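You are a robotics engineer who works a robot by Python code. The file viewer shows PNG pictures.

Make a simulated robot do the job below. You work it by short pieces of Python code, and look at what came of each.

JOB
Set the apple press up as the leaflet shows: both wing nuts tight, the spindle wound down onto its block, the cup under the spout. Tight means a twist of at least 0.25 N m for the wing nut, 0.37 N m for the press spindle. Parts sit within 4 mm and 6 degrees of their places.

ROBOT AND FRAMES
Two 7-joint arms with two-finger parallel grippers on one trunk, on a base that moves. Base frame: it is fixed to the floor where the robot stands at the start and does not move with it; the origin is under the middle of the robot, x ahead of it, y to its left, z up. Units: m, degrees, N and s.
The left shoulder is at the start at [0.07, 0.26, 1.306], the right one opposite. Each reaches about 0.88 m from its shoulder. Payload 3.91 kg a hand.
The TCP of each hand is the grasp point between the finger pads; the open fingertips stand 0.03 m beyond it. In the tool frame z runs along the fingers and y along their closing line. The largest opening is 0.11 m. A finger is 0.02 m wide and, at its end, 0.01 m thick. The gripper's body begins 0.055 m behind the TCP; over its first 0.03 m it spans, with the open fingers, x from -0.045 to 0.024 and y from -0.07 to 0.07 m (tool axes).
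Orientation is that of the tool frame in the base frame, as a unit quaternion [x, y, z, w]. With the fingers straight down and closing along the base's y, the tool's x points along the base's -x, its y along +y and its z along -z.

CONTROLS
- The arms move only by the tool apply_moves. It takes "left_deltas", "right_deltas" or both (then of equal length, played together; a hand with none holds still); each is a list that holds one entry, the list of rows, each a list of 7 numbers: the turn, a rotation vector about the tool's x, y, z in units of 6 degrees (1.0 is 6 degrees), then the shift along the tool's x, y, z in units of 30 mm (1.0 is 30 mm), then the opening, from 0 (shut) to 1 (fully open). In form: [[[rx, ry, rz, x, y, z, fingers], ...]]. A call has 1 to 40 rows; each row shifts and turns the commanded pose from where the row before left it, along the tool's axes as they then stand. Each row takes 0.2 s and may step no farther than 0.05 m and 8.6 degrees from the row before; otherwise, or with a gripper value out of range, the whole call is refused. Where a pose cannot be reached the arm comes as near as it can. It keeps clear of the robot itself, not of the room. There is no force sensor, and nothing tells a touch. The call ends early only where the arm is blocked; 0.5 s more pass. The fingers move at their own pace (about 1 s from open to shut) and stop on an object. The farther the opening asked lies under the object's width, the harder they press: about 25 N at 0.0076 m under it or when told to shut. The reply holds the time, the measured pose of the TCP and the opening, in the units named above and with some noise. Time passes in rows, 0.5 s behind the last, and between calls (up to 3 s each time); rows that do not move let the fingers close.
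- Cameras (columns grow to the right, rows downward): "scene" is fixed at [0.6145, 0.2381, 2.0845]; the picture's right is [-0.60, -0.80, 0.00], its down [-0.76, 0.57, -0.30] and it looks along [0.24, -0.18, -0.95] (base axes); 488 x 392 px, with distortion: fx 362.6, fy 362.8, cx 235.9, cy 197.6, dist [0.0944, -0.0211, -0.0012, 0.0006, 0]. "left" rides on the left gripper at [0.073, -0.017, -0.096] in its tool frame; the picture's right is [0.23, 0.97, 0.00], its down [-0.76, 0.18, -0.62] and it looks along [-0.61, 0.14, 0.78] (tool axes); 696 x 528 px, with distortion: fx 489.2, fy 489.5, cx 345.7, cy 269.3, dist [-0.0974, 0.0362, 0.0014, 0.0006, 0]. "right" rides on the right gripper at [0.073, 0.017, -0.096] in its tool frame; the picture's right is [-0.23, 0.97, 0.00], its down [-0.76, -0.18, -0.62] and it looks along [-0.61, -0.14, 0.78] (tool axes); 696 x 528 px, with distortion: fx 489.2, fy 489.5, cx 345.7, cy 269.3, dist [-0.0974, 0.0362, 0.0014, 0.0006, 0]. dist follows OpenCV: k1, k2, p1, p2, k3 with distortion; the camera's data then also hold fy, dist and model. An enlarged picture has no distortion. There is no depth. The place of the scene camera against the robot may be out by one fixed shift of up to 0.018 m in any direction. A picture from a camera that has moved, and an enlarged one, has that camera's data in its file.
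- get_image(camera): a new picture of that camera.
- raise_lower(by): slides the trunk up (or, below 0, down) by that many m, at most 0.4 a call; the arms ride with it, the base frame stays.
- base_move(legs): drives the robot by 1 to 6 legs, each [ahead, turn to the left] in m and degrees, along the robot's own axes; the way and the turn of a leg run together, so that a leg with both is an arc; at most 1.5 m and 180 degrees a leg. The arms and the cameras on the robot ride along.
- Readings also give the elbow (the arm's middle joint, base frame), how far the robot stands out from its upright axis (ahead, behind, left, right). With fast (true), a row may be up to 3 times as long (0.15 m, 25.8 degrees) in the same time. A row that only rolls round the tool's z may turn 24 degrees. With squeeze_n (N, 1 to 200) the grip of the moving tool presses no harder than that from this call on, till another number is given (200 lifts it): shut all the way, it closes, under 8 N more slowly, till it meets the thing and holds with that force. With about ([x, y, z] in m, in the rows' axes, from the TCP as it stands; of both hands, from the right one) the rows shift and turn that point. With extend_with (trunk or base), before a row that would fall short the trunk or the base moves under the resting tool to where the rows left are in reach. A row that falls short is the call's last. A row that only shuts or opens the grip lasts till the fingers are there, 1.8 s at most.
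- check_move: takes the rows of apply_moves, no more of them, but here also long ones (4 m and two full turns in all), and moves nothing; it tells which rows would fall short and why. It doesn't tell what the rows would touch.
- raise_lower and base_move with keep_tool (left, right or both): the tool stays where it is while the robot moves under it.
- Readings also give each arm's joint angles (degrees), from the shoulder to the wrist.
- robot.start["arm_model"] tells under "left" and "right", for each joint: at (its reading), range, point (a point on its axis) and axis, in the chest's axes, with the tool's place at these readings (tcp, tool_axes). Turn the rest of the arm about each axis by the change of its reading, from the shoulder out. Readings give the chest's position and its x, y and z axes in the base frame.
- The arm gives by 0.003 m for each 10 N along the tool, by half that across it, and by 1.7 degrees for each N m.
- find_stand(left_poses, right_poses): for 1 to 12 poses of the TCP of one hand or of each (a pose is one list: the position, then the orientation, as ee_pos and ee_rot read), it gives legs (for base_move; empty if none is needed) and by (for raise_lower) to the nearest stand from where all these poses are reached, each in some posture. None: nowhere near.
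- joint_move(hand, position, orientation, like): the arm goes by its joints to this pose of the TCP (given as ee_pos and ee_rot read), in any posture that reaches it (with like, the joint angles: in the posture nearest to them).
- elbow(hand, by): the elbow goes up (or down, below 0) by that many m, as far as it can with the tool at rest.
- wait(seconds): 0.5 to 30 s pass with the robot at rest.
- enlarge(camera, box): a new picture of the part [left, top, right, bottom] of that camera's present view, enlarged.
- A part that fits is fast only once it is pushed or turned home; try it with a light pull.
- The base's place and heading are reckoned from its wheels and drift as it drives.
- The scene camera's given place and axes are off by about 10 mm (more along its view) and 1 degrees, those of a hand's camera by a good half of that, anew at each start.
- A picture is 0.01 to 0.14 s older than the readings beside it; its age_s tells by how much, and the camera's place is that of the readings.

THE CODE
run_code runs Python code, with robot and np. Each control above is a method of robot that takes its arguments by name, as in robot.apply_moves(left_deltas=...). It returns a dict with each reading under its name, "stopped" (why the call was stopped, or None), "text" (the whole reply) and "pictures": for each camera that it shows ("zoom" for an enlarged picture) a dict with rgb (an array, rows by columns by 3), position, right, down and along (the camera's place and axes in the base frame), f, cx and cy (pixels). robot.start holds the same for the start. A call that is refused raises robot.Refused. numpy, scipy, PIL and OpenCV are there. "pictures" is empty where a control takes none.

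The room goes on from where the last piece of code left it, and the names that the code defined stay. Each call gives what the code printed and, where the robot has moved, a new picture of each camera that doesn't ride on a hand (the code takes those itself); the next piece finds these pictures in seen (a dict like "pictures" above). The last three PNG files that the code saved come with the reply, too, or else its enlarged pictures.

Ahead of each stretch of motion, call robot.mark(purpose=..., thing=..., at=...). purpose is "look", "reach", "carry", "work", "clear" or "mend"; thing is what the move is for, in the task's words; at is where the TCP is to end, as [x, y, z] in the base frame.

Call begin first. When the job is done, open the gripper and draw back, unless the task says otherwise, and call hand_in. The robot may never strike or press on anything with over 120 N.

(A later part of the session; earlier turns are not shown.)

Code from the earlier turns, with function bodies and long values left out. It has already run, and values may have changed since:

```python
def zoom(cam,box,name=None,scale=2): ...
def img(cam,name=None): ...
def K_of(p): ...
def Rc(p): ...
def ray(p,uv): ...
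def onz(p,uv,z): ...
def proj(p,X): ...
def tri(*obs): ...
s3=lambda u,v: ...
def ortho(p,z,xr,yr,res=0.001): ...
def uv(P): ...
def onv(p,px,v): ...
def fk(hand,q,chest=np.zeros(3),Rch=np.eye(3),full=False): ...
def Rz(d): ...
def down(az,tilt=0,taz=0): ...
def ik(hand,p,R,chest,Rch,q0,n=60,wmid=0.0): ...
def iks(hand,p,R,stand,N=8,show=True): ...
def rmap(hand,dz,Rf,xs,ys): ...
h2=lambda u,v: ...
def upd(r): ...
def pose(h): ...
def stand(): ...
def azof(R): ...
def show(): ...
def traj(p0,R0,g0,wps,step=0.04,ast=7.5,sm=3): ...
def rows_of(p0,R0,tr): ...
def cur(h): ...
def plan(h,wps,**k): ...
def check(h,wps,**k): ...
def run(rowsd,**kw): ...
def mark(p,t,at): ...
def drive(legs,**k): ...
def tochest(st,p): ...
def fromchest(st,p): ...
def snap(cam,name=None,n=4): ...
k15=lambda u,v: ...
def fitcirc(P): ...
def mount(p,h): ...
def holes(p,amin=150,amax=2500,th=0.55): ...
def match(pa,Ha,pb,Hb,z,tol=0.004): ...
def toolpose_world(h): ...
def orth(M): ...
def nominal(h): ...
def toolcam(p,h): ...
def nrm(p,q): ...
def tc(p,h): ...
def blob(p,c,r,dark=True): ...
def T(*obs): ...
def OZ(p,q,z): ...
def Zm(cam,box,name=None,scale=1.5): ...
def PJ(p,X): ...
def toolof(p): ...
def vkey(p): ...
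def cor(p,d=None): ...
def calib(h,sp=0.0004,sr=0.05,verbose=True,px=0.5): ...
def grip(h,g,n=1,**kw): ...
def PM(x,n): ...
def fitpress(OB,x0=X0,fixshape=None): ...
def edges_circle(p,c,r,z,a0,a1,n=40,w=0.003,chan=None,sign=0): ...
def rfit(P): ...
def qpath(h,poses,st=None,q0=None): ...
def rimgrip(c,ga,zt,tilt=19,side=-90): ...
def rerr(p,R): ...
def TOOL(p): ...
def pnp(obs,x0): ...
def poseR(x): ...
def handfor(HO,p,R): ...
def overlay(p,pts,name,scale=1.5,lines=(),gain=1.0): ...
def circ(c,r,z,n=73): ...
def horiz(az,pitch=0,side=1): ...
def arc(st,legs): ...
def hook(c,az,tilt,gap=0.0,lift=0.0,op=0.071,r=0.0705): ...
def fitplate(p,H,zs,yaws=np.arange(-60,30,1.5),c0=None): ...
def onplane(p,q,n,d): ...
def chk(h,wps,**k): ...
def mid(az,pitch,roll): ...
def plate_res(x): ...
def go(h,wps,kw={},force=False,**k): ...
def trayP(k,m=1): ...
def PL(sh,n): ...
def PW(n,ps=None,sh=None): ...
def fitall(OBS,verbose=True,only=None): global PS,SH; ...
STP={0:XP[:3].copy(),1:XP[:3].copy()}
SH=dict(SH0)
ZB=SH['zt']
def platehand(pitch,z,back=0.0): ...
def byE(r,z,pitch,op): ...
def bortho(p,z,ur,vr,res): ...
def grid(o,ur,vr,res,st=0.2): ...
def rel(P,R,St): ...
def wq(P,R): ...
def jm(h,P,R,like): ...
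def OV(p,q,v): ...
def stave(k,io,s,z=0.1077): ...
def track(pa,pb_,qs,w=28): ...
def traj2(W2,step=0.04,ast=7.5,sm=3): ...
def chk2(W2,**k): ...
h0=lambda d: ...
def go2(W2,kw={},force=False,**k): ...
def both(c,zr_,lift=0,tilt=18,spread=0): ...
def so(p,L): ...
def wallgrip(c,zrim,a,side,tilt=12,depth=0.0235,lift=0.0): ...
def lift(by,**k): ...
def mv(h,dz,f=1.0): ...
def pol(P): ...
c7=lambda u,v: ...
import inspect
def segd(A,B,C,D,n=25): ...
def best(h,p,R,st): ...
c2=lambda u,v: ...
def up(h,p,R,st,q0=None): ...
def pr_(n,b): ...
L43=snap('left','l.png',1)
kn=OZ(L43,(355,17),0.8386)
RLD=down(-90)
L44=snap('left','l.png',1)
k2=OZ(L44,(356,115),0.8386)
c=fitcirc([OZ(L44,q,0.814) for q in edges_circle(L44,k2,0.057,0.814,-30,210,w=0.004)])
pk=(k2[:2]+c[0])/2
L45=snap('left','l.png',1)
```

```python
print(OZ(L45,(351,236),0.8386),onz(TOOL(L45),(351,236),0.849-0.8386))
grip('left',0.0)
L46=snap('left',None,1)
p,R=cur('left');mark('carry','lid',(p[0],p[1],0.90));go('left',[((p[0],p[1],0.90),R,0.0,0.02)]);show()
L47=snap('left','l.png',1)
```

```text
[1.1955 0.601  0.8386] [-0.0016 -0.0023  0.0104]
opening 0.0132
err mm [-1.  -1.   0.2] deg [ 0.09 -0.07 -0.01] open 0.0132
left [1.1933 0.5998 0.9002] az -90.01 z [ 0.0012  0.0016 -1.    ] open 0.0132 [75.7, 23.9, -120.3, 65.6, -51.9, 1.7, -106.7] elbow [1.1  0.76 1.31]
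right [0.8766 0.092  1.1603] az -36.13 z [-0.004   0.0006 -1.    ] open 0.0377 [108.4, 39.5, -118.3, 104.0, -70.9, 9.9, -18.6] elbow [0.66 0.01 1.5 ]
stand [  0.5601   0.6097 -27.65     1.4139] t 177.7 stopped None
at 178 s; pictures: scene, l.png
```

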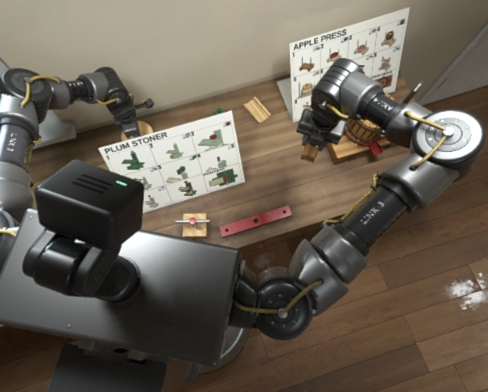

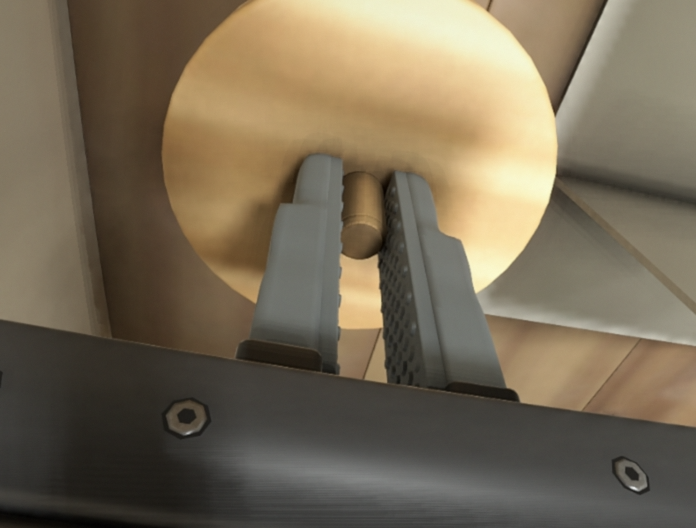

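```python
for St in [(0.42,-0.05,-14.7,1.414),(0.41,-0.12,-7.6,1.414)]:
    print(St)
    for z in (1.01,1.16): pr_('lid',up('left',(0.971,-0.195,z),down(0),St));pr_('block',up('right',(0.971,-0.195,z),down(0),St))
    for az in (-90,90):
        pr_('bar pick %d'%az,up('left',(0.765,0.29,0.833),down(az),St));pr_('bar up',up('left',(0.765,0.25,1.14),down(az),St));pr_('bar place',up('left',(0.971,-0.195,1.14),down(az),St))
s=stand()
for legs in [[(-0.25,-64),(0.90,0),(0,80)]]:
    print(np.round(arc(s,legs[:1]),3),np.round(arc(s,legs),3),min(np.hypot(p[0]-0.775,p[1]-0.35) for p in [arc(s,[legs[0],(legs[1][0]*f,0)]) for f in np.linspace(0,1,20)]))
```

```text
(0.42, -0.05, -14.7, 1.414)
   lid ('m 14', [84.0, -9.0, -114.0, 55.0, -67.0, 8.0, -9.0], 'elb', [0.89, 0.01, 1.36], 'j5', [0.96, -0.2, 1.28], 'edge 0.436')
   block ('m 15', [83.0, -8.0, -112.0, 54.0, -69.0, 6.0, -40.0], 'elb', [0.8, -0.33, 1.36], 'j5', [0.96, -0.19, 1.28], 'edge 0.486')
   lid ('m 17', [104.0, -6.0, -117.0, 70.0, -67.0, 23.0, 3.0], 'elb', [0.89, 0.02, 1.49], 'j5', [0.94, -0.19, 1.42], 'edge 0.524')
   block ('m 17', [105.0, -6.0, -118.0, 71.0, -67.0, 23.0, -26.0], 'elb', [0.79, -0.34, 1.49], 'j5', [0.94, -0.18, 1.42], 'edge 0.530')
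   bar pick -90 ('m 35', [42.0, 64.0, -106.0, 107.0, -34.0, -34.0, -137.0], 'elb', [0.75, 0.47, 1.26], 'j5', [0.79, 0.32, 1.09], 'edge 0.276')
   bar up None
   bar place ('m 16', [102.0, -7.0, -117.0, 69.0, -67.0, 21.0, -88.0], 'elb', [0.89, 0.02, 1.48], 'j5', [0.94, -0.19, 1.4], 'edge 0.511')
   bar pick 90 ('m 37', [26.0, 65.0, -83.0, 107.0, -41.0, -36.0, 38.0], 'elb', [0.72, 0.48, 1.25], 'j5', [0.79, 0.33, 1.09], 'edge 0.277')
   bar up None
   bar place ('m 15', [101.0, -6.0, -115.0, 69.0, -69.0, 19.0, 91.0], 'elb', [0.89, 0.02, 1.47], 'j5', [0.95, -0.19, 1.4], 'edge 0.505')
(0.41, -0.12, -7.6, 1.414)
   lid ('m 15', [84.0, -8.0, -114.0, 57.0, -67.0, 8.0, -14.0], 'elb', [0.87, -0.0, 1.36], 'j5', [0.96, -0.2, 1.28], 'edge 0.451')
   block ('m 15', [83.0, -8.0, -111.0, 56.0, -69.0, 5.0, -32.0], 'elb', [0.82, -0.36, 1.36], 'j5', [0.97, -0.19, 1.28], 'edge 0.486')
   lid ('m 17', [104.0, -6.0, -117.0, 72.0, -67.0, 22.0, -3.0], 'elb', [0.87, 0.01, 1.49], 'j5', [0.94, -0.2, 1.42], 'edge 0.530')
   block ('m 17', [105.0, -6.0, -117.0, 72.0, -67.0, 22.0, -18.0], 'elb', [0.82, -0.37, 1.49], 'j5', [0.94, -0.19, 1.42], 'edge 0.530')
   bar pick -90 ('m 26', [49.0, 63.0, -109.0, 99.0, -35.0, -24.0, -146.0], 'elb', [0.7, 0.43, 1.28], 'j5', [0.78, 0.32, 1.09], 'edge 0.288')
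   bar up ('m 0', [113.0, 74.0, -120.0, 144.0, -80.0, -3.0, -104.0], 'elb', [0.69, 0.47, 1.45], 'j5', [0.77, 0.25, 1.41], 'edge 0.368')
   bar place ('m 17', [102.0, -6.0, -117.0, 71.0, -67.0, 20.0, -94.0], 'elb', [0.87, 0.01, 1.48], 'j5', [0.94, -0.2, 1.4], 'edge 0.522')
   bar pick 90 ('m 44', [41.0, 64.0, -96.0, 98.0, -40.0, -26.0, 31.0], 'elb', [0.68, 0.44, 1.27], 'j5', [0.78, 0.32, 1.09], 'edge 0.289')
   bar up ('m 0', [113.0, 74.0, -121.0, 144.0, -80.0, -3.0, 76.0], 'elb', [0.69, 0.47, 1.45], 'j5', [0.77, 0.25, 1.41], 'edge 0.368')
   bar place ('m 15', [101.0, -6.0, -115.0, 70.0, -69.0, 19.0, 85.0], 'elb', [0.87, 0.01, 1.47], 'j5', [0.95, -0.2, 1.4], 'edge 0.520')
[  0.44    0.814 -91.65    1.414] [  0.414  -0.085 -11.65    1.414] 0.3485422865423296
at 178 s; pictures: none, as the robot has not moved
```

```python
s=stand();legs=[(-0.25,-64),(0.93,0),(0,84)];St=arc(s,legs);print(St)
P_,R_=rel((0.99,-0.05,1.16),down(0),St);print(P_,azof(R_))
p,R=cur('left')
W=[((p[0],p[1],1.125),down(-70),0.0),(P_,R_,0.0)]
mark('carry','lid',P_);go('left',W);show()
L48=snap('left','l.png',1)
```

```text
(np.float64(0.41343720081031904), np.float64(-0.11521921066146203), np.float64(-7.64999999999981), 1.4139)
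[1.1242 0.4738 1.16  ] -20.000000000000192
err mm [-0.8 -1.2  0.5] deg [0.12 0.11 0.  ] open 0.0132
left [1.1234 0.4725 1.1605] az -20.00 z [-0.002  0.002 -1.   ] open 0.0132 [103.9, 14.9, -113.1, 88.4, -71.0, 14.0, -9.6] elbow [1.1  0.7  1.49]
right [0.8768 0.0919 1.1601] az -36.13 z [-0.004   0.0006 -1.    ] open 0.0377 [108.2, 39.5, -118.3, 104.0, -70.8, 9.8, -18.6] elbow [0.67 0.01 1.5 ]
stand [  0.5601   0.6097 -27.65     1.4155] t 181.1 stopped None
at 181 s; pictures: scene, l.png
```

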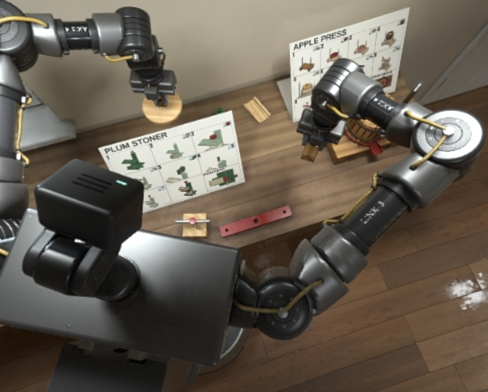

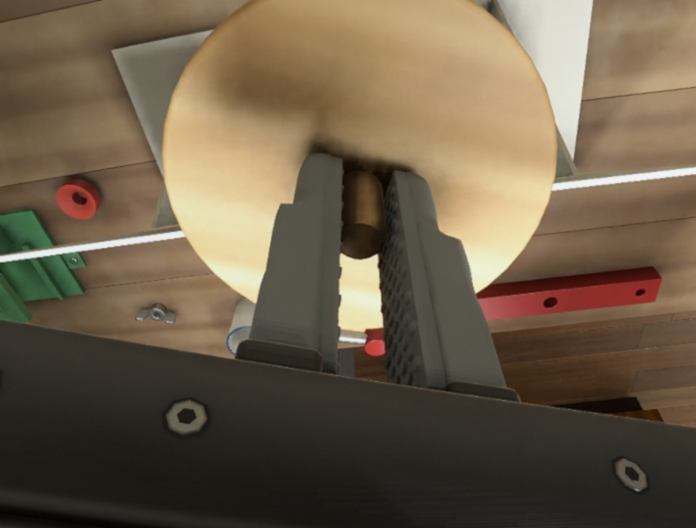

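```python
mark('carry','lid',(0.99,-0.05,1.16))
drive(legs)
R19=snap('right','r.png',1);L49=snap('left','l.png',1)
```

```text
left [ 1.0044 -0.0318  1.1602] az 1.80 z [ 0.0023 -0.0016 -1.    ] open 0.0132 [103.8, 15.3, -112.8, 88.9, -70.9, 13.5, -9.0] elbow [0.9  0.17 1.49]
right [ 0.9111 -0.4758  1.1597] az -14.92 z [-0.004  -0.0001 -1.    ] open 0.0377 [108.1, 39.4, -118.2, 103.9, -70.9, 9.7, -18.6] elbow [ 0.74 -0.63  1.5 ]
stand [ 0.4306 -0.1109 -6.25    1.4139] t 192.8 stopped None
at 193 s; pictures: scene, r.png, l.png
```

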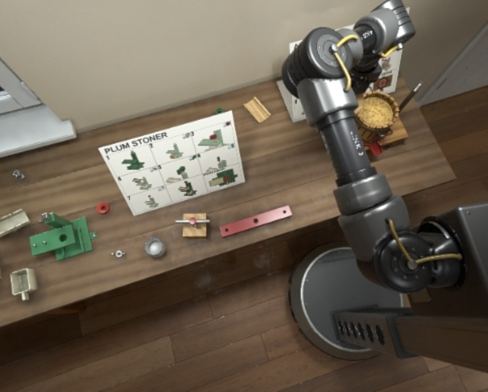

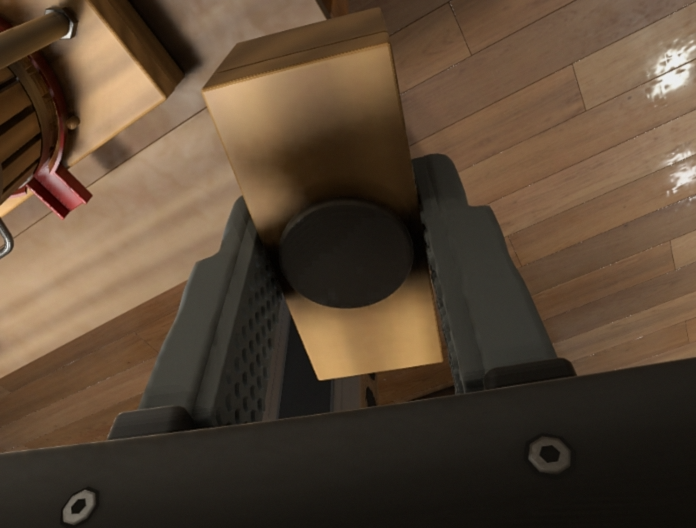

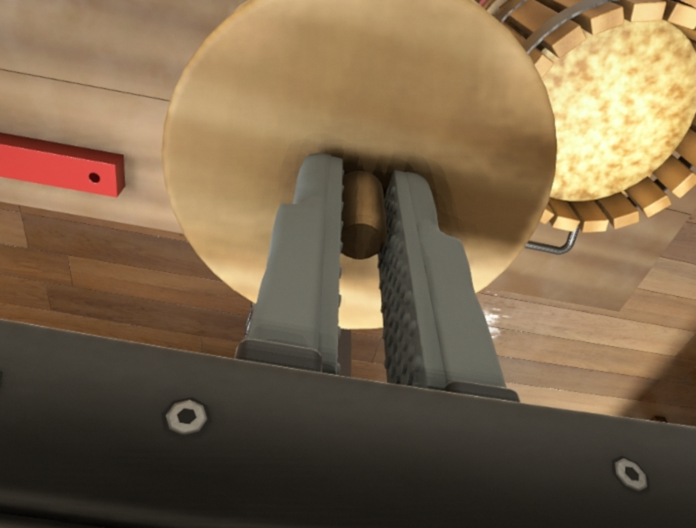

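```python
z49=Zm('left',[400,0,696,262],'a.png',1.5);z19=Zm('right',[0,0,300,228],'b.png',1.5)
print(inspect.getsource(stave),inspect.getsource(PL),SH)
```

```text
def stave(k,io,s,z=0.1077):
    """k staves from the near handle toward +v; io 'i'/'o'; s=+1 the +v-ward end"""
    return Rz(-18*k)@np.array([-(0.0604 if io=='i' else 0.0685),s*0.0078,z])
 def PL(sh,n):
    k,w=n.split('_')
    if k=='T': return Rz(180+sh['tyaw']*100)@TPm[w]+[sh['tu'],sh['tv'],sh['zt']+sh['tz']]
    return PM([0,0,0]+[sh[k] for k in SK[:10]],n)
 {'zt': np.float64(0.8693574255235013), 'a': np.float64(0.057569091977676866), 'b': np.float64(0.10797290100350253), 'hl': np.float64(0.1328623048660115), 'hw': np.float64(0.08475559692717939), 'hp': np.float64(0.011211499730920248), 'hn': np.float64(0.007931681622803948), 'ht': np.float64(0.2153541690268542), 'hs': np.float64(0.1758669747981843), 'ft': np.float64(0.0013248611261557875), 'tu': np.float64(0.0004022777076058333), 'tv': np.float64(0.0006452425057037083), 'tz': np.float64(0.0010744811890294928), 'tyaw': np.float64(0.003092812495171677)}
at 193 s; pictures: a.png, b.png
```

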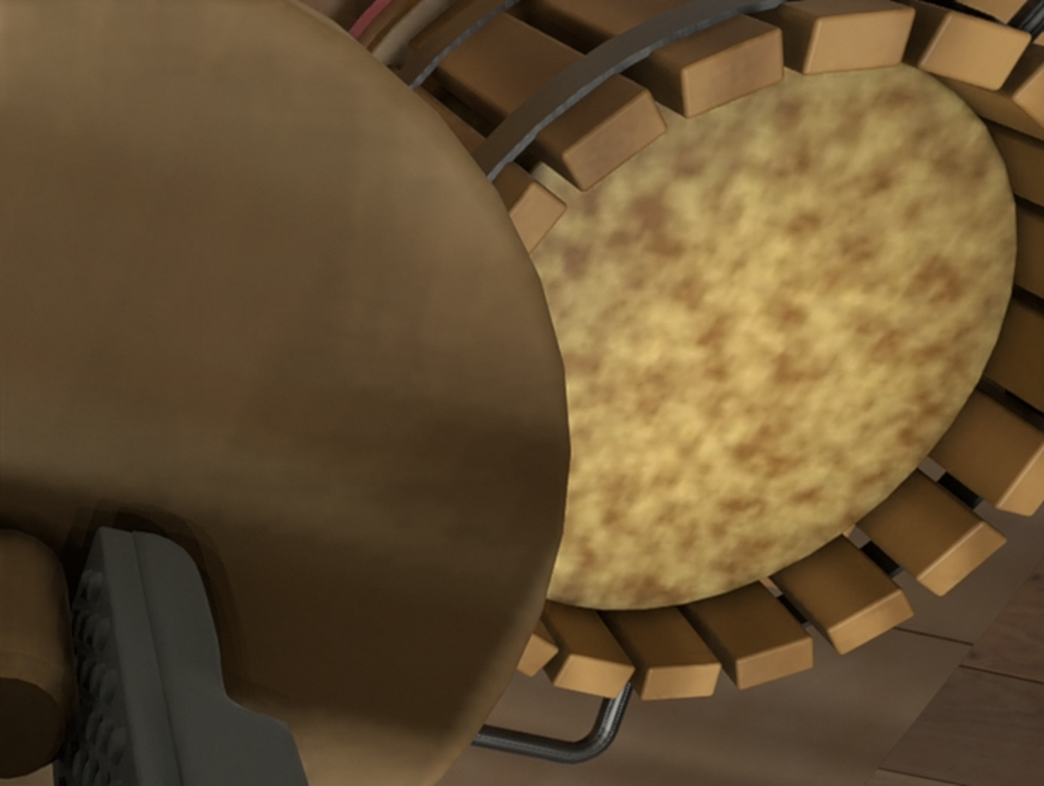

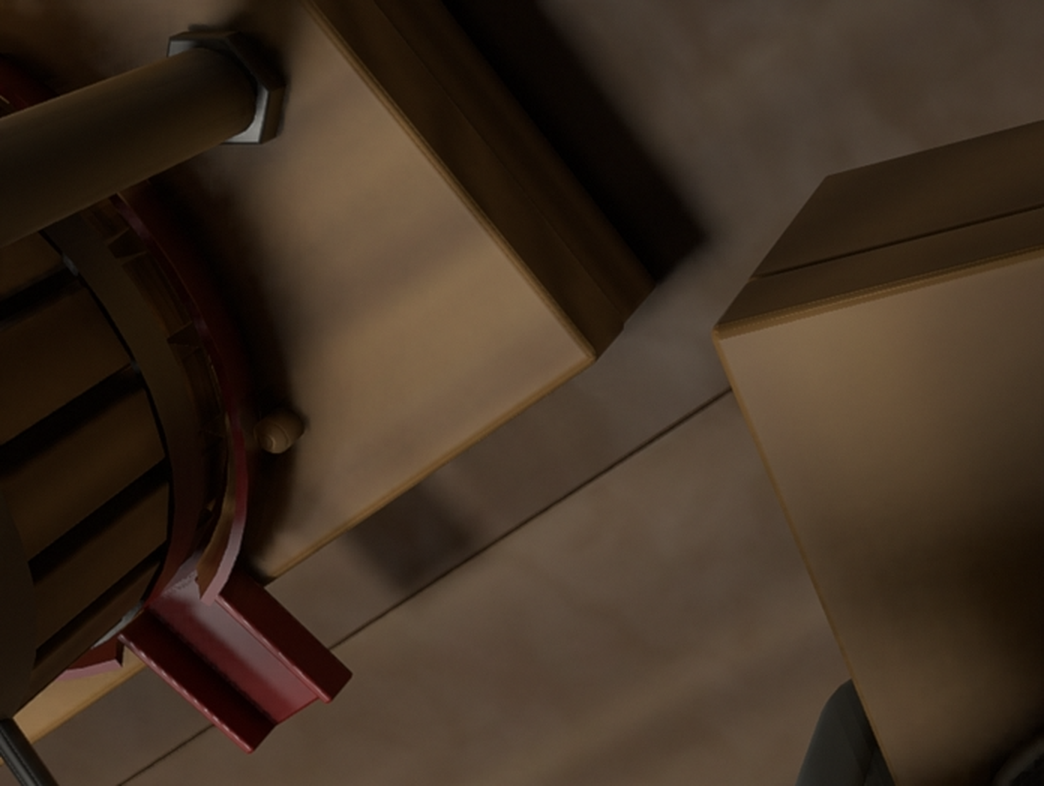

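```python
inn=[(567,208),(584,191),(667,129),(687,117),(783,79),(803,74),(902,63),(997,91),(997,506),(918,579),(985,523),(901,592),(827,631),(812,639),(733,660),(720,663),(640,672),(632,670),(565,655)]
out=[(535,180),(561,155),(647,90),(683,68),(780,28),(819,17),(914,9),(1030,38),(1030,516),(1005,541),(942,596),(913,613),(840,655),(812,667),(742,689),(713,694),(644,700),(613,698),(553,685),(529,676)]
for z in (0.985,0.988,0.991):
    print(z,rfit([OZ(z49,k15(*q),z) for q in inn]),rfit([OZ(z49,k15(*q),z) for q in out]))
pul=[(905,66),(970,105),(1005,170),(1016,240),(1005,320),(975,395),(925,463),(850,527),(765,580),(680,605),(600,610)]
for z in (0.958,0.963,0.968): print('pulp',z,rfit([OZ(z49,k15(*q),z) for q in pul]))
ps2=STP[2];print('FR corner',OZ(z19,k15(596,358),ZB),PW('c_FR',ps2),'peg',OZ(z19,k15(276,435),ZB+SH['hp']),PW('p_FR',ps2))
print('front edge',OZ(z19,k15(596,358),ZB)-OZ(z19,k15(35,742),ZB),'right edge',OZ(z19,k15(310,0),ZB)-OZ(z19,k15(596,358),ZB))
lidpx=[(163,150),(167,110),(190,60),(230,15),(175,200),(205,255),(245,295),(360,329),(490,285),(530,240),(552,190),(556,140),(545,85),(520,40),(490,10)]
tp=TOOL(L49)
for z in (0.033,0.035,0.037): print('lid',z,rfit([onz(tp,q,z) for q in lidpx]))
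print('knob',onz(tp,(362,240),0.0104),onz(TOOL(L46),(362,240),0.0104))
```

```text
0.985 (array([ 1.0056, -0.1926]), np.float64(0.06244638824509052), np.float64(0.0002408997387458959), 17) (array([ 1.0059, -0.1925]), np.float64(0.07060555707491906), np.float64(0.0001155516969492242), 19)
0.988 (array([ 1.0064, -0.1906]), np.float64(0.0617522317218576), np.float64(0.00023822188771559414), 17) (array([ 1.0066, -0.1905]), np.float64(0.06982070290802424), np.float64(0.00011426721971262375), 19)
0.991 (array([ 1.0071, -0.1886]), np.float64(0.06105807519858813), np.float64(0.00023554403668530363), 17) (array([ 1.0073, -0.1885]), np.float64(0.0690358487411345), np.float64(0.00011298274247599105), 19)
pulp 0.958 (array([ 1.0054, -0.1942]), np.float64(0.06139792197282279), np.float64(0.0003613916970020143), 11)
pulp 0.963 (array([ 1.0065, -0.1912]), np.float64(0.06036387013841355), np.float64(0.00035530520848233034), 11)
pulp 0.968 (array([ 1.0076, -0.1881]), np.float64(0.059329818304022744), np.float64(0.00034921871996256124), 11)
FR corner [ 0.9273 -0.3238  0.8694] [ 0.8876 -0.3287  0.8694] peg [ 0.9507 -0.249   0.8806] [ 0.9142 -0.2532  0.8806]
front edge [ 0.0086 -0.2134  0.    ] right edge [0.0862 0.0024 0.    ]
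lid 0.033 (array([0.0002, 0.0002]), np.float64(0.05662568664478413), np.float64(0.0005670172220216751), 15)
lid 0.035 (array([-0.0009,  0.0005]), np.float64(0.05752517925530845), np.float64(0.0005760242262889745), 15)
lid 0.037 (array([-0.0019,  0.0008]), np.float64(0.058424671865832736), np.float64(0.0005850312305562782), 15)
knob [-0.0021  0.0008  0.0104] [-0.0021  0.0008  0.0104]
at 193 s; pictures: none, as the robot has not moved
```

```python
BC=np.array([1.0073,-0.1888]);R0=down(2)
tgt=BC-(R0@np.array([-0.001,0.0005,0]))[:2];print(tgt)
W=[((tgt[0],-0.155,1.158),R0,0.0),((*tgt,1.12),R0,0.0),((*tgt,1.052),R0,0.0,0.03)]
mark('carry','lid',(*tgt,1.013));go('left',W);show()
L50=snap('left','l.png',1)
```

```text
[ 1.0083 -0.1883]
err mm [-1.9  1.8  0. ] deg [-0.09 -0.13 -0.33] open 0.0132
left [ 1.0064 -0.1864  1.052 ] az 1.67 z [ 0.0023 -0.0016 -1.    ] open 0.0132 [89.9, -11.4, -118.5, 54.7, -65.9, 15.7, -12.7] elbow [0.88 0.   1.4 ]
right [ 0.9108 -0.4758  1.1598] az -14.92 z [-0.004  -0.0001 -1.    ] open 0.0377 [108.1, 39.4, -118.2, 103.9, -70.9, 9.7, -18.6] elbow [ 0.74 -0.63  1.5 ]
stand [ 0.4306 -0.1109 -6.35    1.4139] t 195.9 stopped None
at 196 s; pictures: scene, l.png
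```

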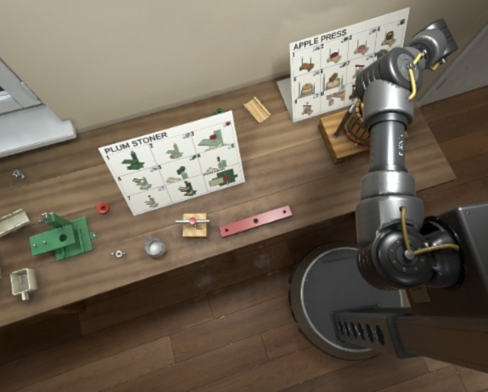

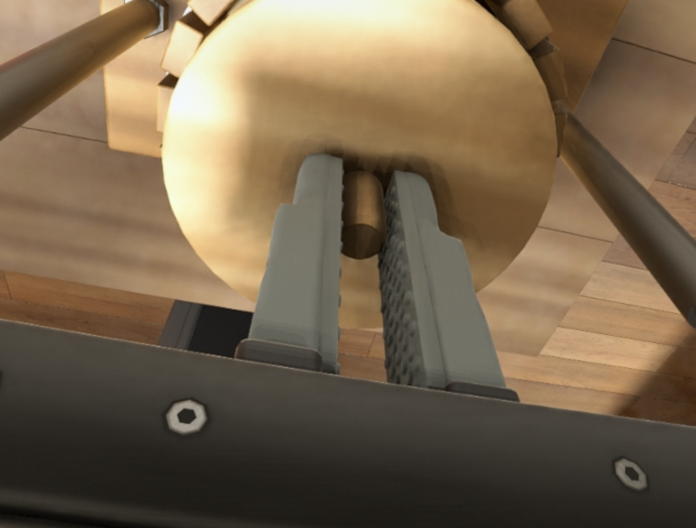

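```python
z50a=Zm('left',[90,0,300,160],None);z50b=Zm('left',[440,0,650,160],None)
overlay(z50a,[],'a.png',1.5,[circ(BC,0.069,0.991,200)]);overlay(z50b,[],'b.png',1.5,[circ(BC,0.069,0.991,200)],gain=1.6)
```

```text
at 196 s; pictures: a.png, b.png
```

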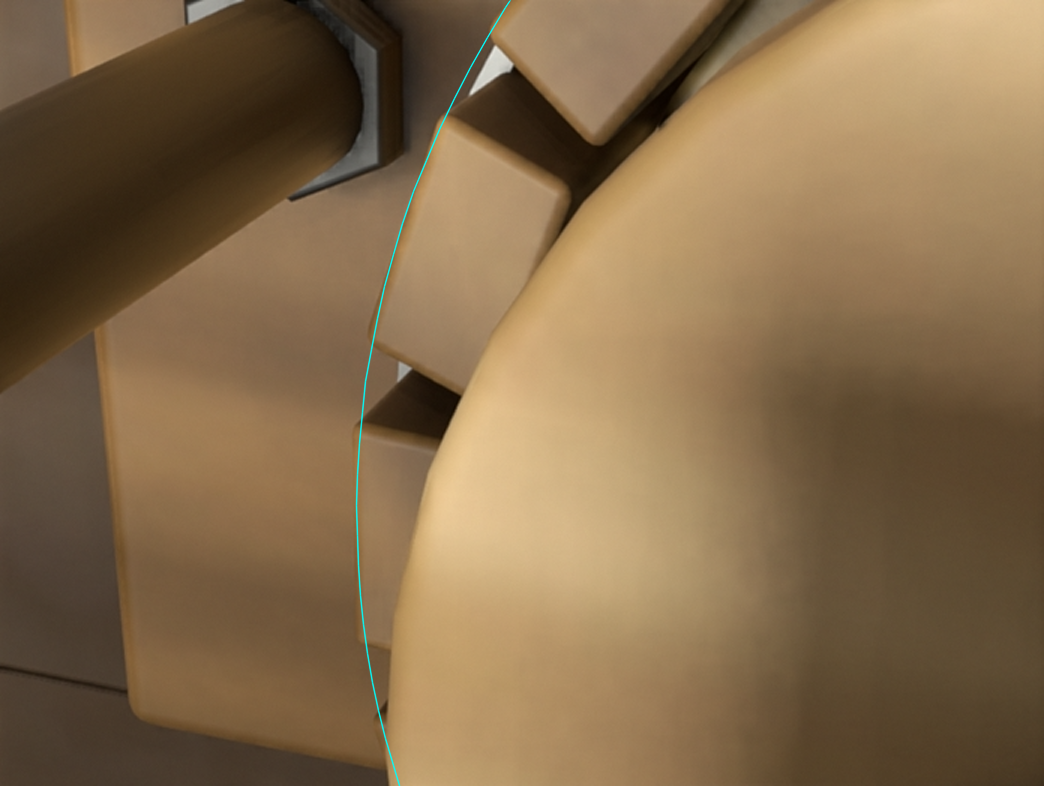

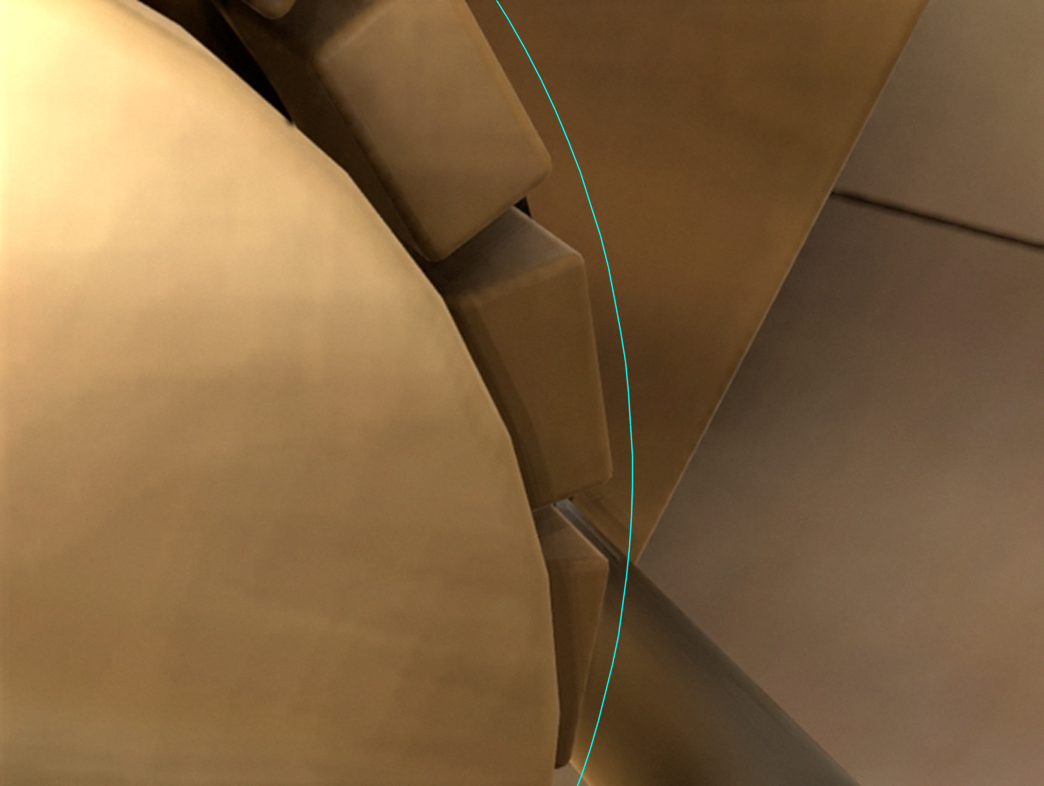

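```python
oa=[(489,36),(441,116),(368,336),(355,427),(359,640),(375,718)];ob=[(551,170),(584,256),(612,480),(609,563),(572,763)]
for z in (0.988,0.989,0.991):
    P=[OZ(z50a,k15(*q),z) for q in oa]+[OZ(z50b,k15(*q),z) for q in ob];print(z,fitcirc(P))
ta,tb=TOOL(z50a),TOOL(z50b)
for d in (0.061,0.063,0.064):
    P=[onz(ta,k15(*q),d) for q in oa]+[onz(tb,k15(*q),d) for q in ob];print(d,fitcirc(P))
print(toolof(L50),pose('left')[0])
```

```text
0.988 (array([ 1.0053, -0.1886]), np.float64(0.07003491820880495), np.float64(0.00010526021958818725))
0.989 (array([ 1.0057, -0.1884]), np.float64(0.06958850504330132), np.float64(0.00010458927502180613))
0.991 (array([ 1.0066, -0.1881]), np.float64(0.06869567871228405), np.float64(0.00010324738588907292))
0.061 (array([-0.0004,  0.0008]), np.float64(0.06875993196753807), np.float64(9.241421541565363e-05))
0.063 (array([-0.0013,  0.001 ]), np.float64(0.06965346442446925), np.float64(9.361513430246195e-05))
0.064 (array([-0.0017,  0.0011]), np.float64(0.07010023065293483), np.float64(9.42155937458691e-05))
(array([ 1.0067, -0.1871,  1.0518]), array([[ 0.9996,  0.0275,  0.003 ],
       [ 0.0275, -0.9996, -0.0029],
       [ 0.0029,  0.0029, -1.    ]])) [ 1.0064 -0.1864  1.052 ]
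at 196 s; pictures: none, as the robot has not moved
```

```python
p,R=cur('left')
go('left',[(p-[0,0,0.025],R,0.0,0.015),(p-[0,0,0.0405],R,0.0,0.008)]);show()
L51=snap('left','l.png',1)
```

```text
err mm [-1.3  1.8  2.6] deg [ 0.11  0.02 -0.44] open 0.0132
left [ 1.007  -0.1864  1.0141] az 1.56 z [-0.0004  0.002  -1.    ] open 0.0132 [85.4, -13.2, -121.2, 49.3, -63.4, 15.5, -14.8] elbow [ 0.87 -0.01  1.37]
right [ 0.9106 -0.4756  1.16  ] az -14.92 z [-0.004  -0.0001 -1.    ] open 0.0377 [108.1, 39.4, -118.2, 103.9, -70.9, 9.7, -18.6] elbow [ 0.74 -0.63  1.5 ]
stand [ 0.4306 -0.1109 -6.35    1.4145] t 197.4 stopped None
at 197 s; pictures: scene, l.png
```

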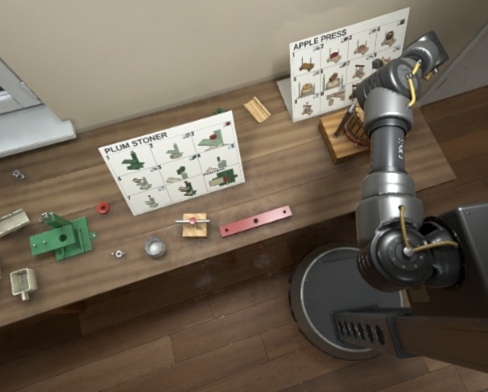

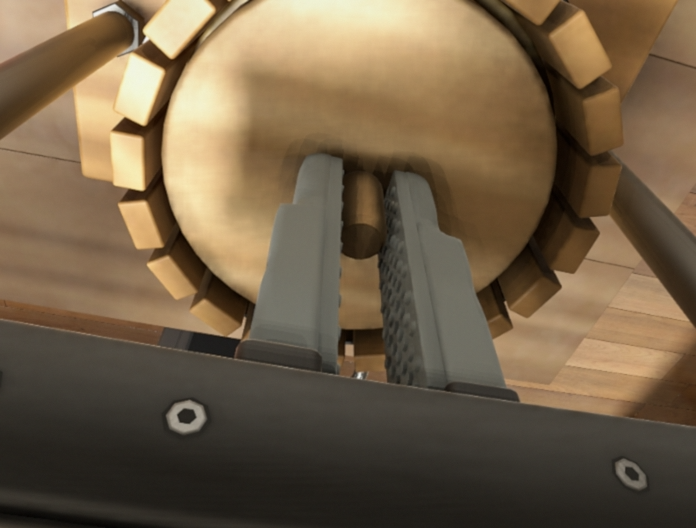

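```python
p,R=cur('left');mark('clear','lid',(p[0],p[1],1.15))
grip('left',0.35)
L52=snap('left','a.png',1)
go('left',[((p[0],p[1],1.06),R,0.45),((p[0],p[1],1.15),R,0.6)]);show()
L53=snap('left','l.png',1)
```

```text
opening 0.0379
err mm [-1.1  1.5  1. ] deg [-0.04  0.23 -0.09] open 0.0663
left [ 1.0072 -0.1868  1.151 ] az 1.91 z [-0.0039 -0.0007 -1.    ] open 0.0663 [100.9, -9.5, -114.5, 61.3, -71.6, 22.1, -9.9] elbow [0.88 0.01 1.47]
right [ 0.9106 -0.4757  1.1599] az -14.92 z [-0.004  -0.0001 -1.    ] open 0.0377 [108.5, 39.4, -118.1, 104.0, -71.1, 10.0, -18.5] elbow [ 0.74 -0.63  1.5 ]
stand [ 0.4306 -0.1109 -6.35    1.4121] t 200.1 stopped None
at 200 s; pictures: scene, a.png, l.png
```

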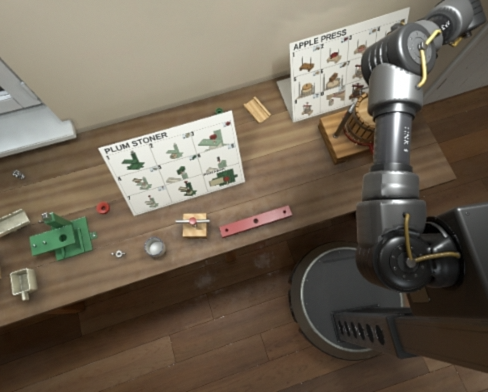

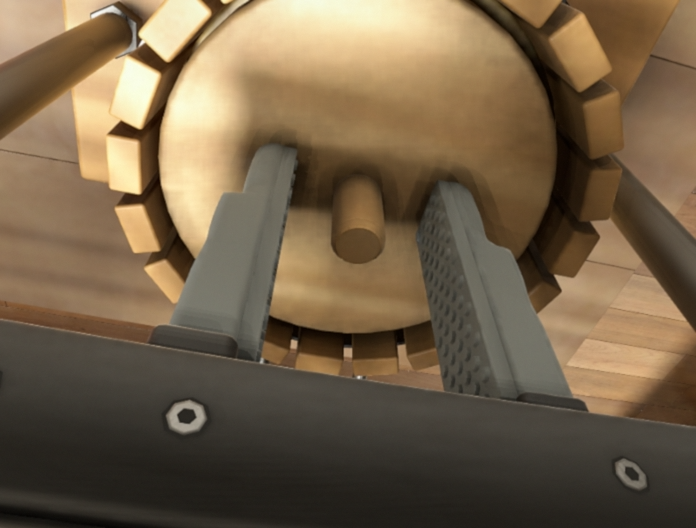

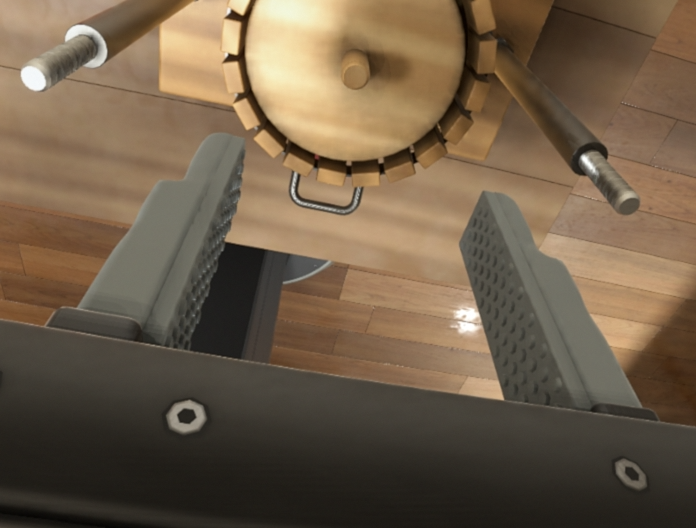

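```python
z53L=Zm('left',[0,5,140,111],'a.png',1.5);z53R=Zm('left',[540,120,680,226],'b.png',1.5);z53K=Zm('left',[210,0,510,228],'c.png',1.5)
```

```text
at 200 s; pictures: a.png, b.png, c.png
```

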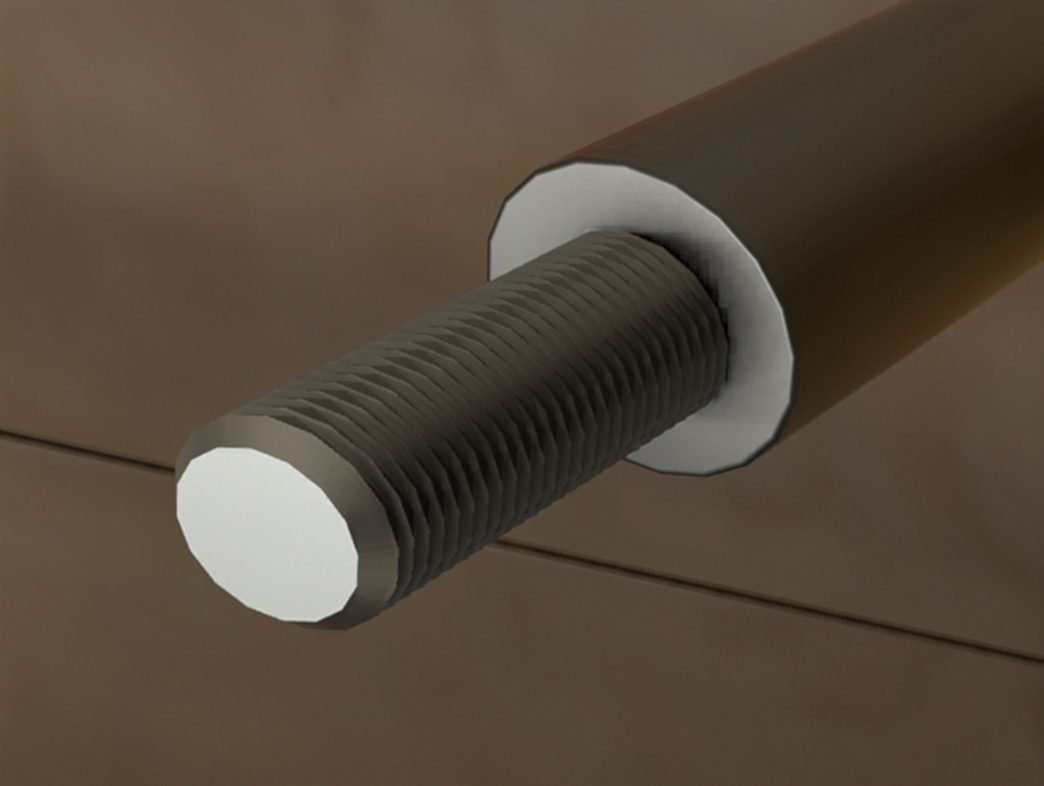

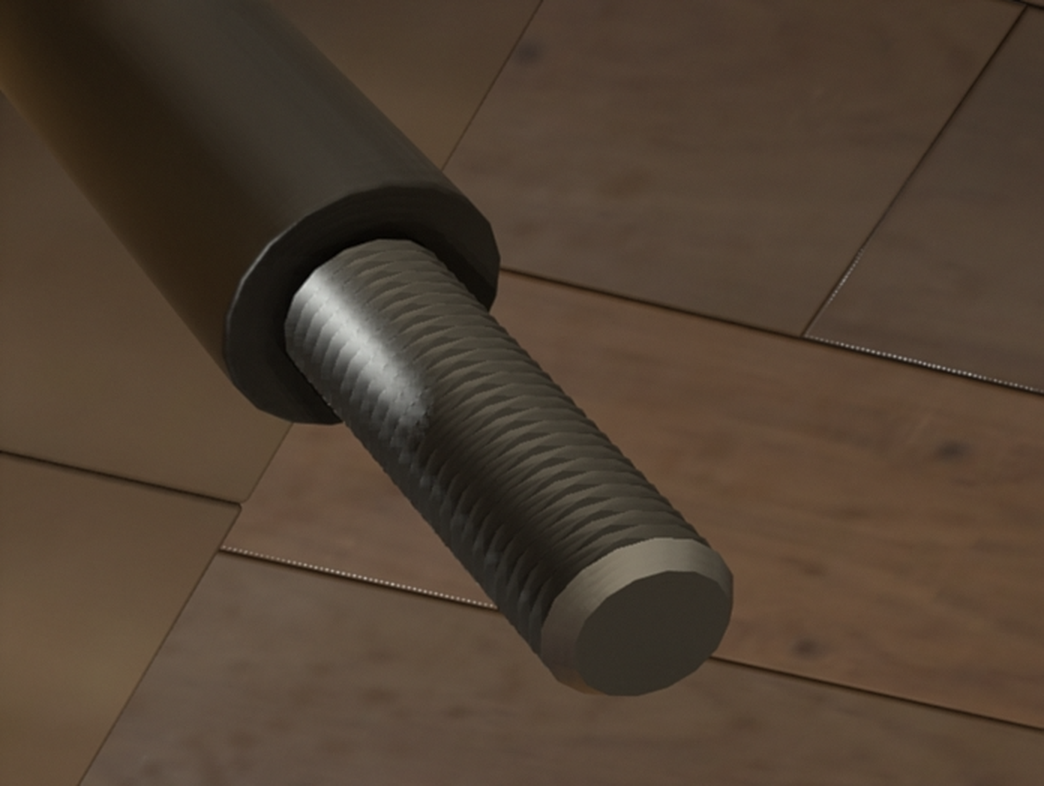

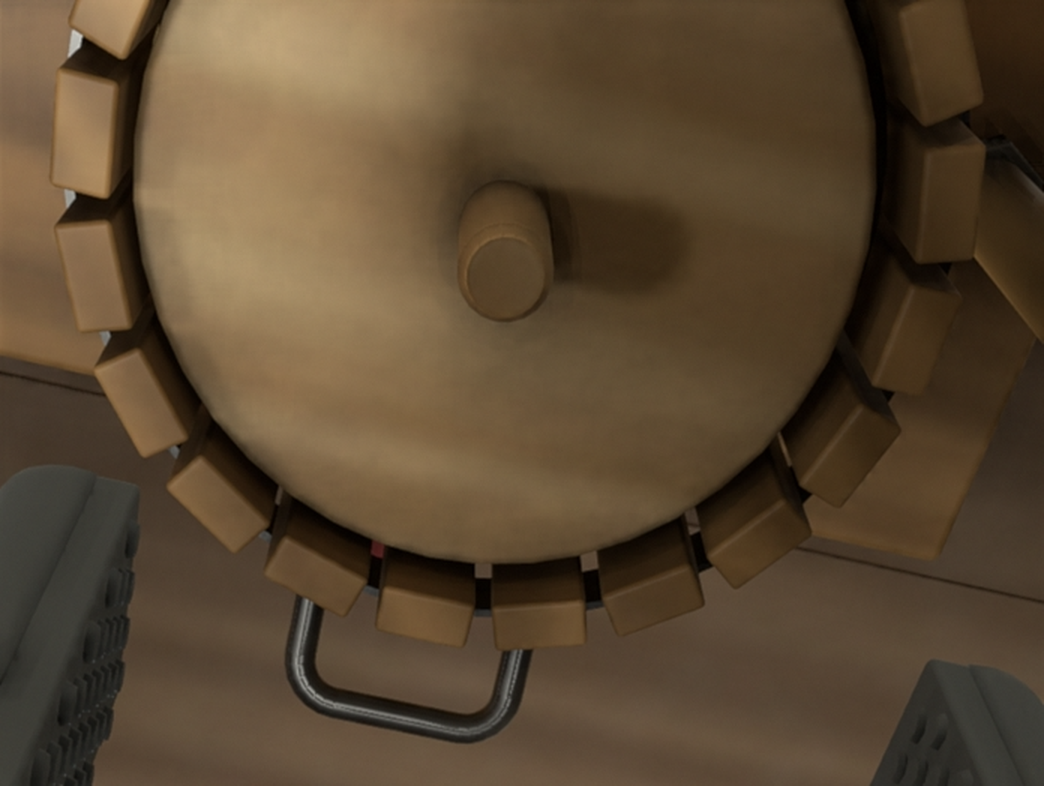

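```python
tL=[(177,490),(216,448),(256,448),(293,467),(343,516),(357,557),(356,590),(318,621),(284,621),(247,603),(192,553)]
sL=[(489,240),(502,204),(533,175),(577,160),(628,166),(677,184),(721,217),(759,260),(785,308),(795,358),(793,405),(777,443),(746,468),(706,476),(660,471)]
tR=[(578,636),(603,598),(636,576),(672,570),(703,574),(728,592),(731,616),(708,660),(667,690),(620,696),(585,682)]
sR=[(499,262),(491,225),(469,199),(435,183),(394,184),(348,193),(305,216),(269,246),(241,287),(225,330),(227,372),(256,408),(298,423),(497,297)]
for dz in (-0.002,0,0.002):
    a=fitcirc([OZ(z53L,k15(*q),1.0847+dz) for q in tL]);b=fitcirc([OZ(z53R,k15(*q),1.0847+dz) for q in tR])
    c=fitcirc([OZ(z53L,k15(*q),1.045+dz) for q in sL]);d=fitcirc([OZ(z53R,k15(*q),1.045+dz) for q in sR])
    print(dz,'top',a[0],b[0],'r %.4f %.4f'%(a[1],b[1]),'dist %.4f'%np.linalg.norm(a[0]-b[0]),'| sh',c[0],d[0],'r %.4f %.4f'%(c[1],d[1]),'dist %.4f'%np.linalg.norm(c[0]-d[0]))
print('knob',T((z53K,k15(504,278)),(L52,(356.5,245))),OZ(z53K,k15(504,278),1.004))
lidp=[(158,20),(142,90),(134,170),(140,250),(160,325),(200,400),(270,478),(360,535),(470,562),(580,553),(690,510),(775,435),(838,335),(870,240),(876,150),(866,70),(846,5)]
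for z in (0.977,0.979,0.981): print('lid',z,rfit([OZ(z53K,k15(*q),z) for q in lidp]))
rim=[(70,22),(57,69),(51,184),(54,226),(79,331),(95,372),(143,457),(167,488),(235,553),(264,573),(343,615),(376,629),(465,646),(494,649),(584,645),(620,636),(704,603),(735,588),(812,535),(839,507),(901,430),(924,393),(962,296),(975,258),(985,140),(983,103)]
for z in (0.988,0.990): print('rim',z,rfit([OZ(z53K,k15(*q),z) for q in rim]))
# block in the right hand
tp=TOOL(R19);zt=0.8425-0.8342
A=[onz(tp,q,zt) for q in [(202,90.5),(390,41),(443,361.5),(318,380)]];print(np.round(A,4),np.mean(A,0))
```

```text
-0.002 top [ 1.0016 -0.0748] [ 1.0103 -0.2959] r 0.0041 0.0041 dist 0.2213 | sh [ 1.0022 -0.0754] [ 1.0108 -0.295 ] r 0.0085 0.0085 dist 0.2198
0 top [ 1.0025 -0.0759] [ 1.0111 -0.2943] r 0.0041 0.0041 dist 0.2185 | sh [ 1.0029 -0.0762] [ 1.0114 -0.2937] r 0.0084 0.0084 dist 0.2176
0.002 top [ 1.0034 -0.077 ] [ 1.0119 -0.2926] r 0.0040 0.0040 dist 0.2158 | sh [ 1.0036 -0.0771] [ 1.012  -0.2924] r 0.0084 0.0083 dist 0.2155
knob (array([ 1.0067, -0.1857,  1.0074]), [0.0002, 0.0002]) [ 1.0058 -0.1862  1.004 ]
lid 0.977 (array([ 1.006 , -0.1861]), np.float64(0.058033985974996774), np.float64(0.00019020594952100117), 17)
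lid 0.979 (array([ 1.0066, -0.186 ]), np.float64(0.05759947386259851), np.float64(0.00018878183936335574), 17)
lid 0.981 (array([ 1.0071, -0.1858]), np.float64(0.057164961750210526), np.float64(0.00018735772920569762), 17)
rim 0.988 (array([ 1.007 , -0.1878]), np.float64(0.06991733006167926), np.float64(0.0001536146480551672), 25)
rim 0.99 (array([ 1.0075, -0.1876]), np.float64(0.06937136222482518), np.float64(0.00015241510772609834), 25)
[[ 0.0447 -0.0191  0.0083]
 [ 0.0451  0.0188  0.0083]
 [-0.0461  0.0185  0.0083]
 [-0.0458 -0.0198  0.0083]] [-0.0005 -0.0004  0.0083]
at 200 s; pictures: none, as the robot has not moved
```

```python
STL=np.array([1.0032,-0.0768]);STR=np.array([1.0118,-0.2929]);KN=np.array([1.007,-0.1858])
for z in (0.819,):
    hR=OZ(L49,(94,178),z);a=OZ(L49,(0,176),z);b=OZ(L49,(116,196),z);c=OZ(L49,(114,162),z);print(hR,a,b,c,np.degrees(np.arctan2(*(a-b)[1::-1])))
S=snap('scene',None,1);zs=Zm('scene',[165,195,305,250],'a.png',2)
print(zs['rgb'].shape)
```

```text
[0.7875 0.1817 0.819 ] [0.7659 0.2801 0.819 ] [0.7715 0.1596 0.819 ] [0.8109 0.1609 0.819 ] 92.66126296302657
(392, 488, 3)
at 200 s; pictures: a.png
```

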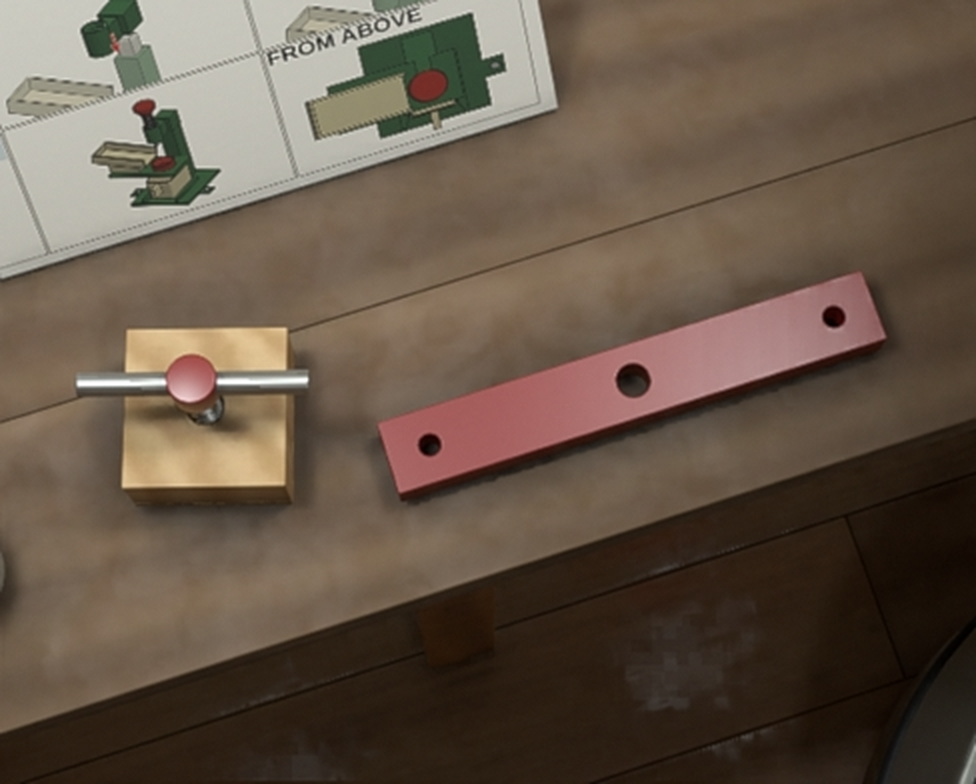

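```python
RP=down(2.3);tb_=KN-(RP@np.array([-0.0005,-0.0004,0]))[:2]
W2={'left':[((0.97,0.0,1.15),down(35),0.6),((0.85,0.2,1.06),down(75),0.6),((0.785,0.29,0.96),down(92.7),0.6)],
    'right':[((0.98,-0.33,1.16),down(-5),0.0),((tb_[0],-0.20,1.155),RP,0.0),((*tb_,1.062),RP,0.0,0.025)]}
print(chk2(W2));mark('carry','block',(*tb_,1.022));go2(W2);show()
R20=snap('right','r.png',1);L54=snap('left','l.png',1)
```

```text
(17, 'every row is in reach')
left err mm [0.4 1.3 0.5] deg [-0.03  0.16 -0.16] open 0.0663
right err mm [2.2 0.2 1.7] deg [ 0.04 -0.23 -0.05] open 0.0377
left [0.7854 0.2913 0.9605] az 92.54 z [-0.0028 -0.0005 -1.    ] open 0.0663 [75.6, 69.9, -120.1, 119.1, -52.3, -24.0, 50.9] elbow [0.71 0.47 1.37]
right [ 1.0097 -0.186   1.0637] az 2.25 z [ 0.0039  0.0007 -1.    ] open 0.0377 [91.9, -7.0, -118.7, 61.0, -64.9, 15.1, -27.4] elbow [ 0.85 -0.34  1.41]
stand [ 0.4306 -0.1109 -6.35    1.4164] t 204.8 stopped None
at 205 s; pictures: scene, r.png, l.png
```

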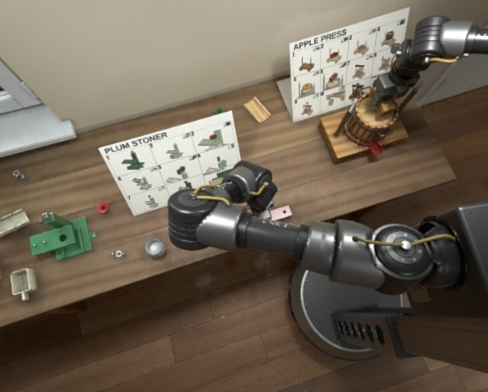

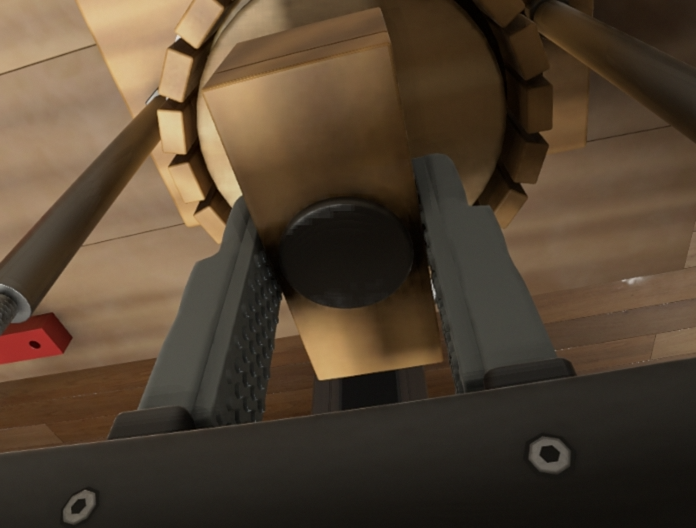

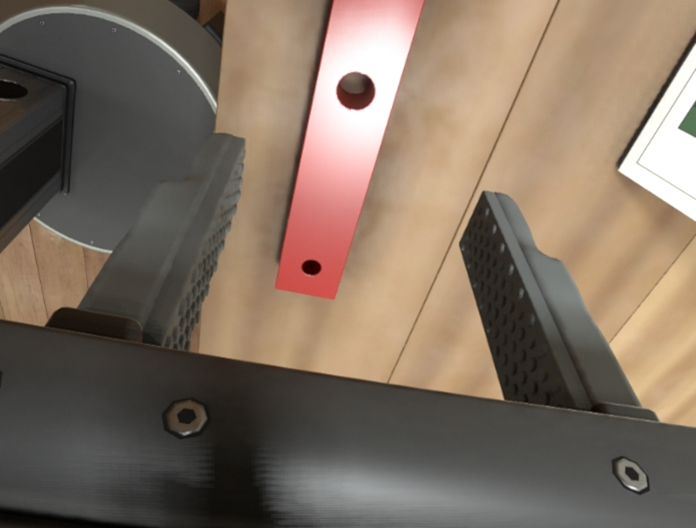

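```python
z20a=Zm('right',[130,0,450,243],'a.png',1.5);z20b=Zm('right',[330,0,650,243],None);overlay(z20b,[],'b.png',1.5,gain=1.8)
```

```text
at 205 s; pictures: a.png, b.png
```

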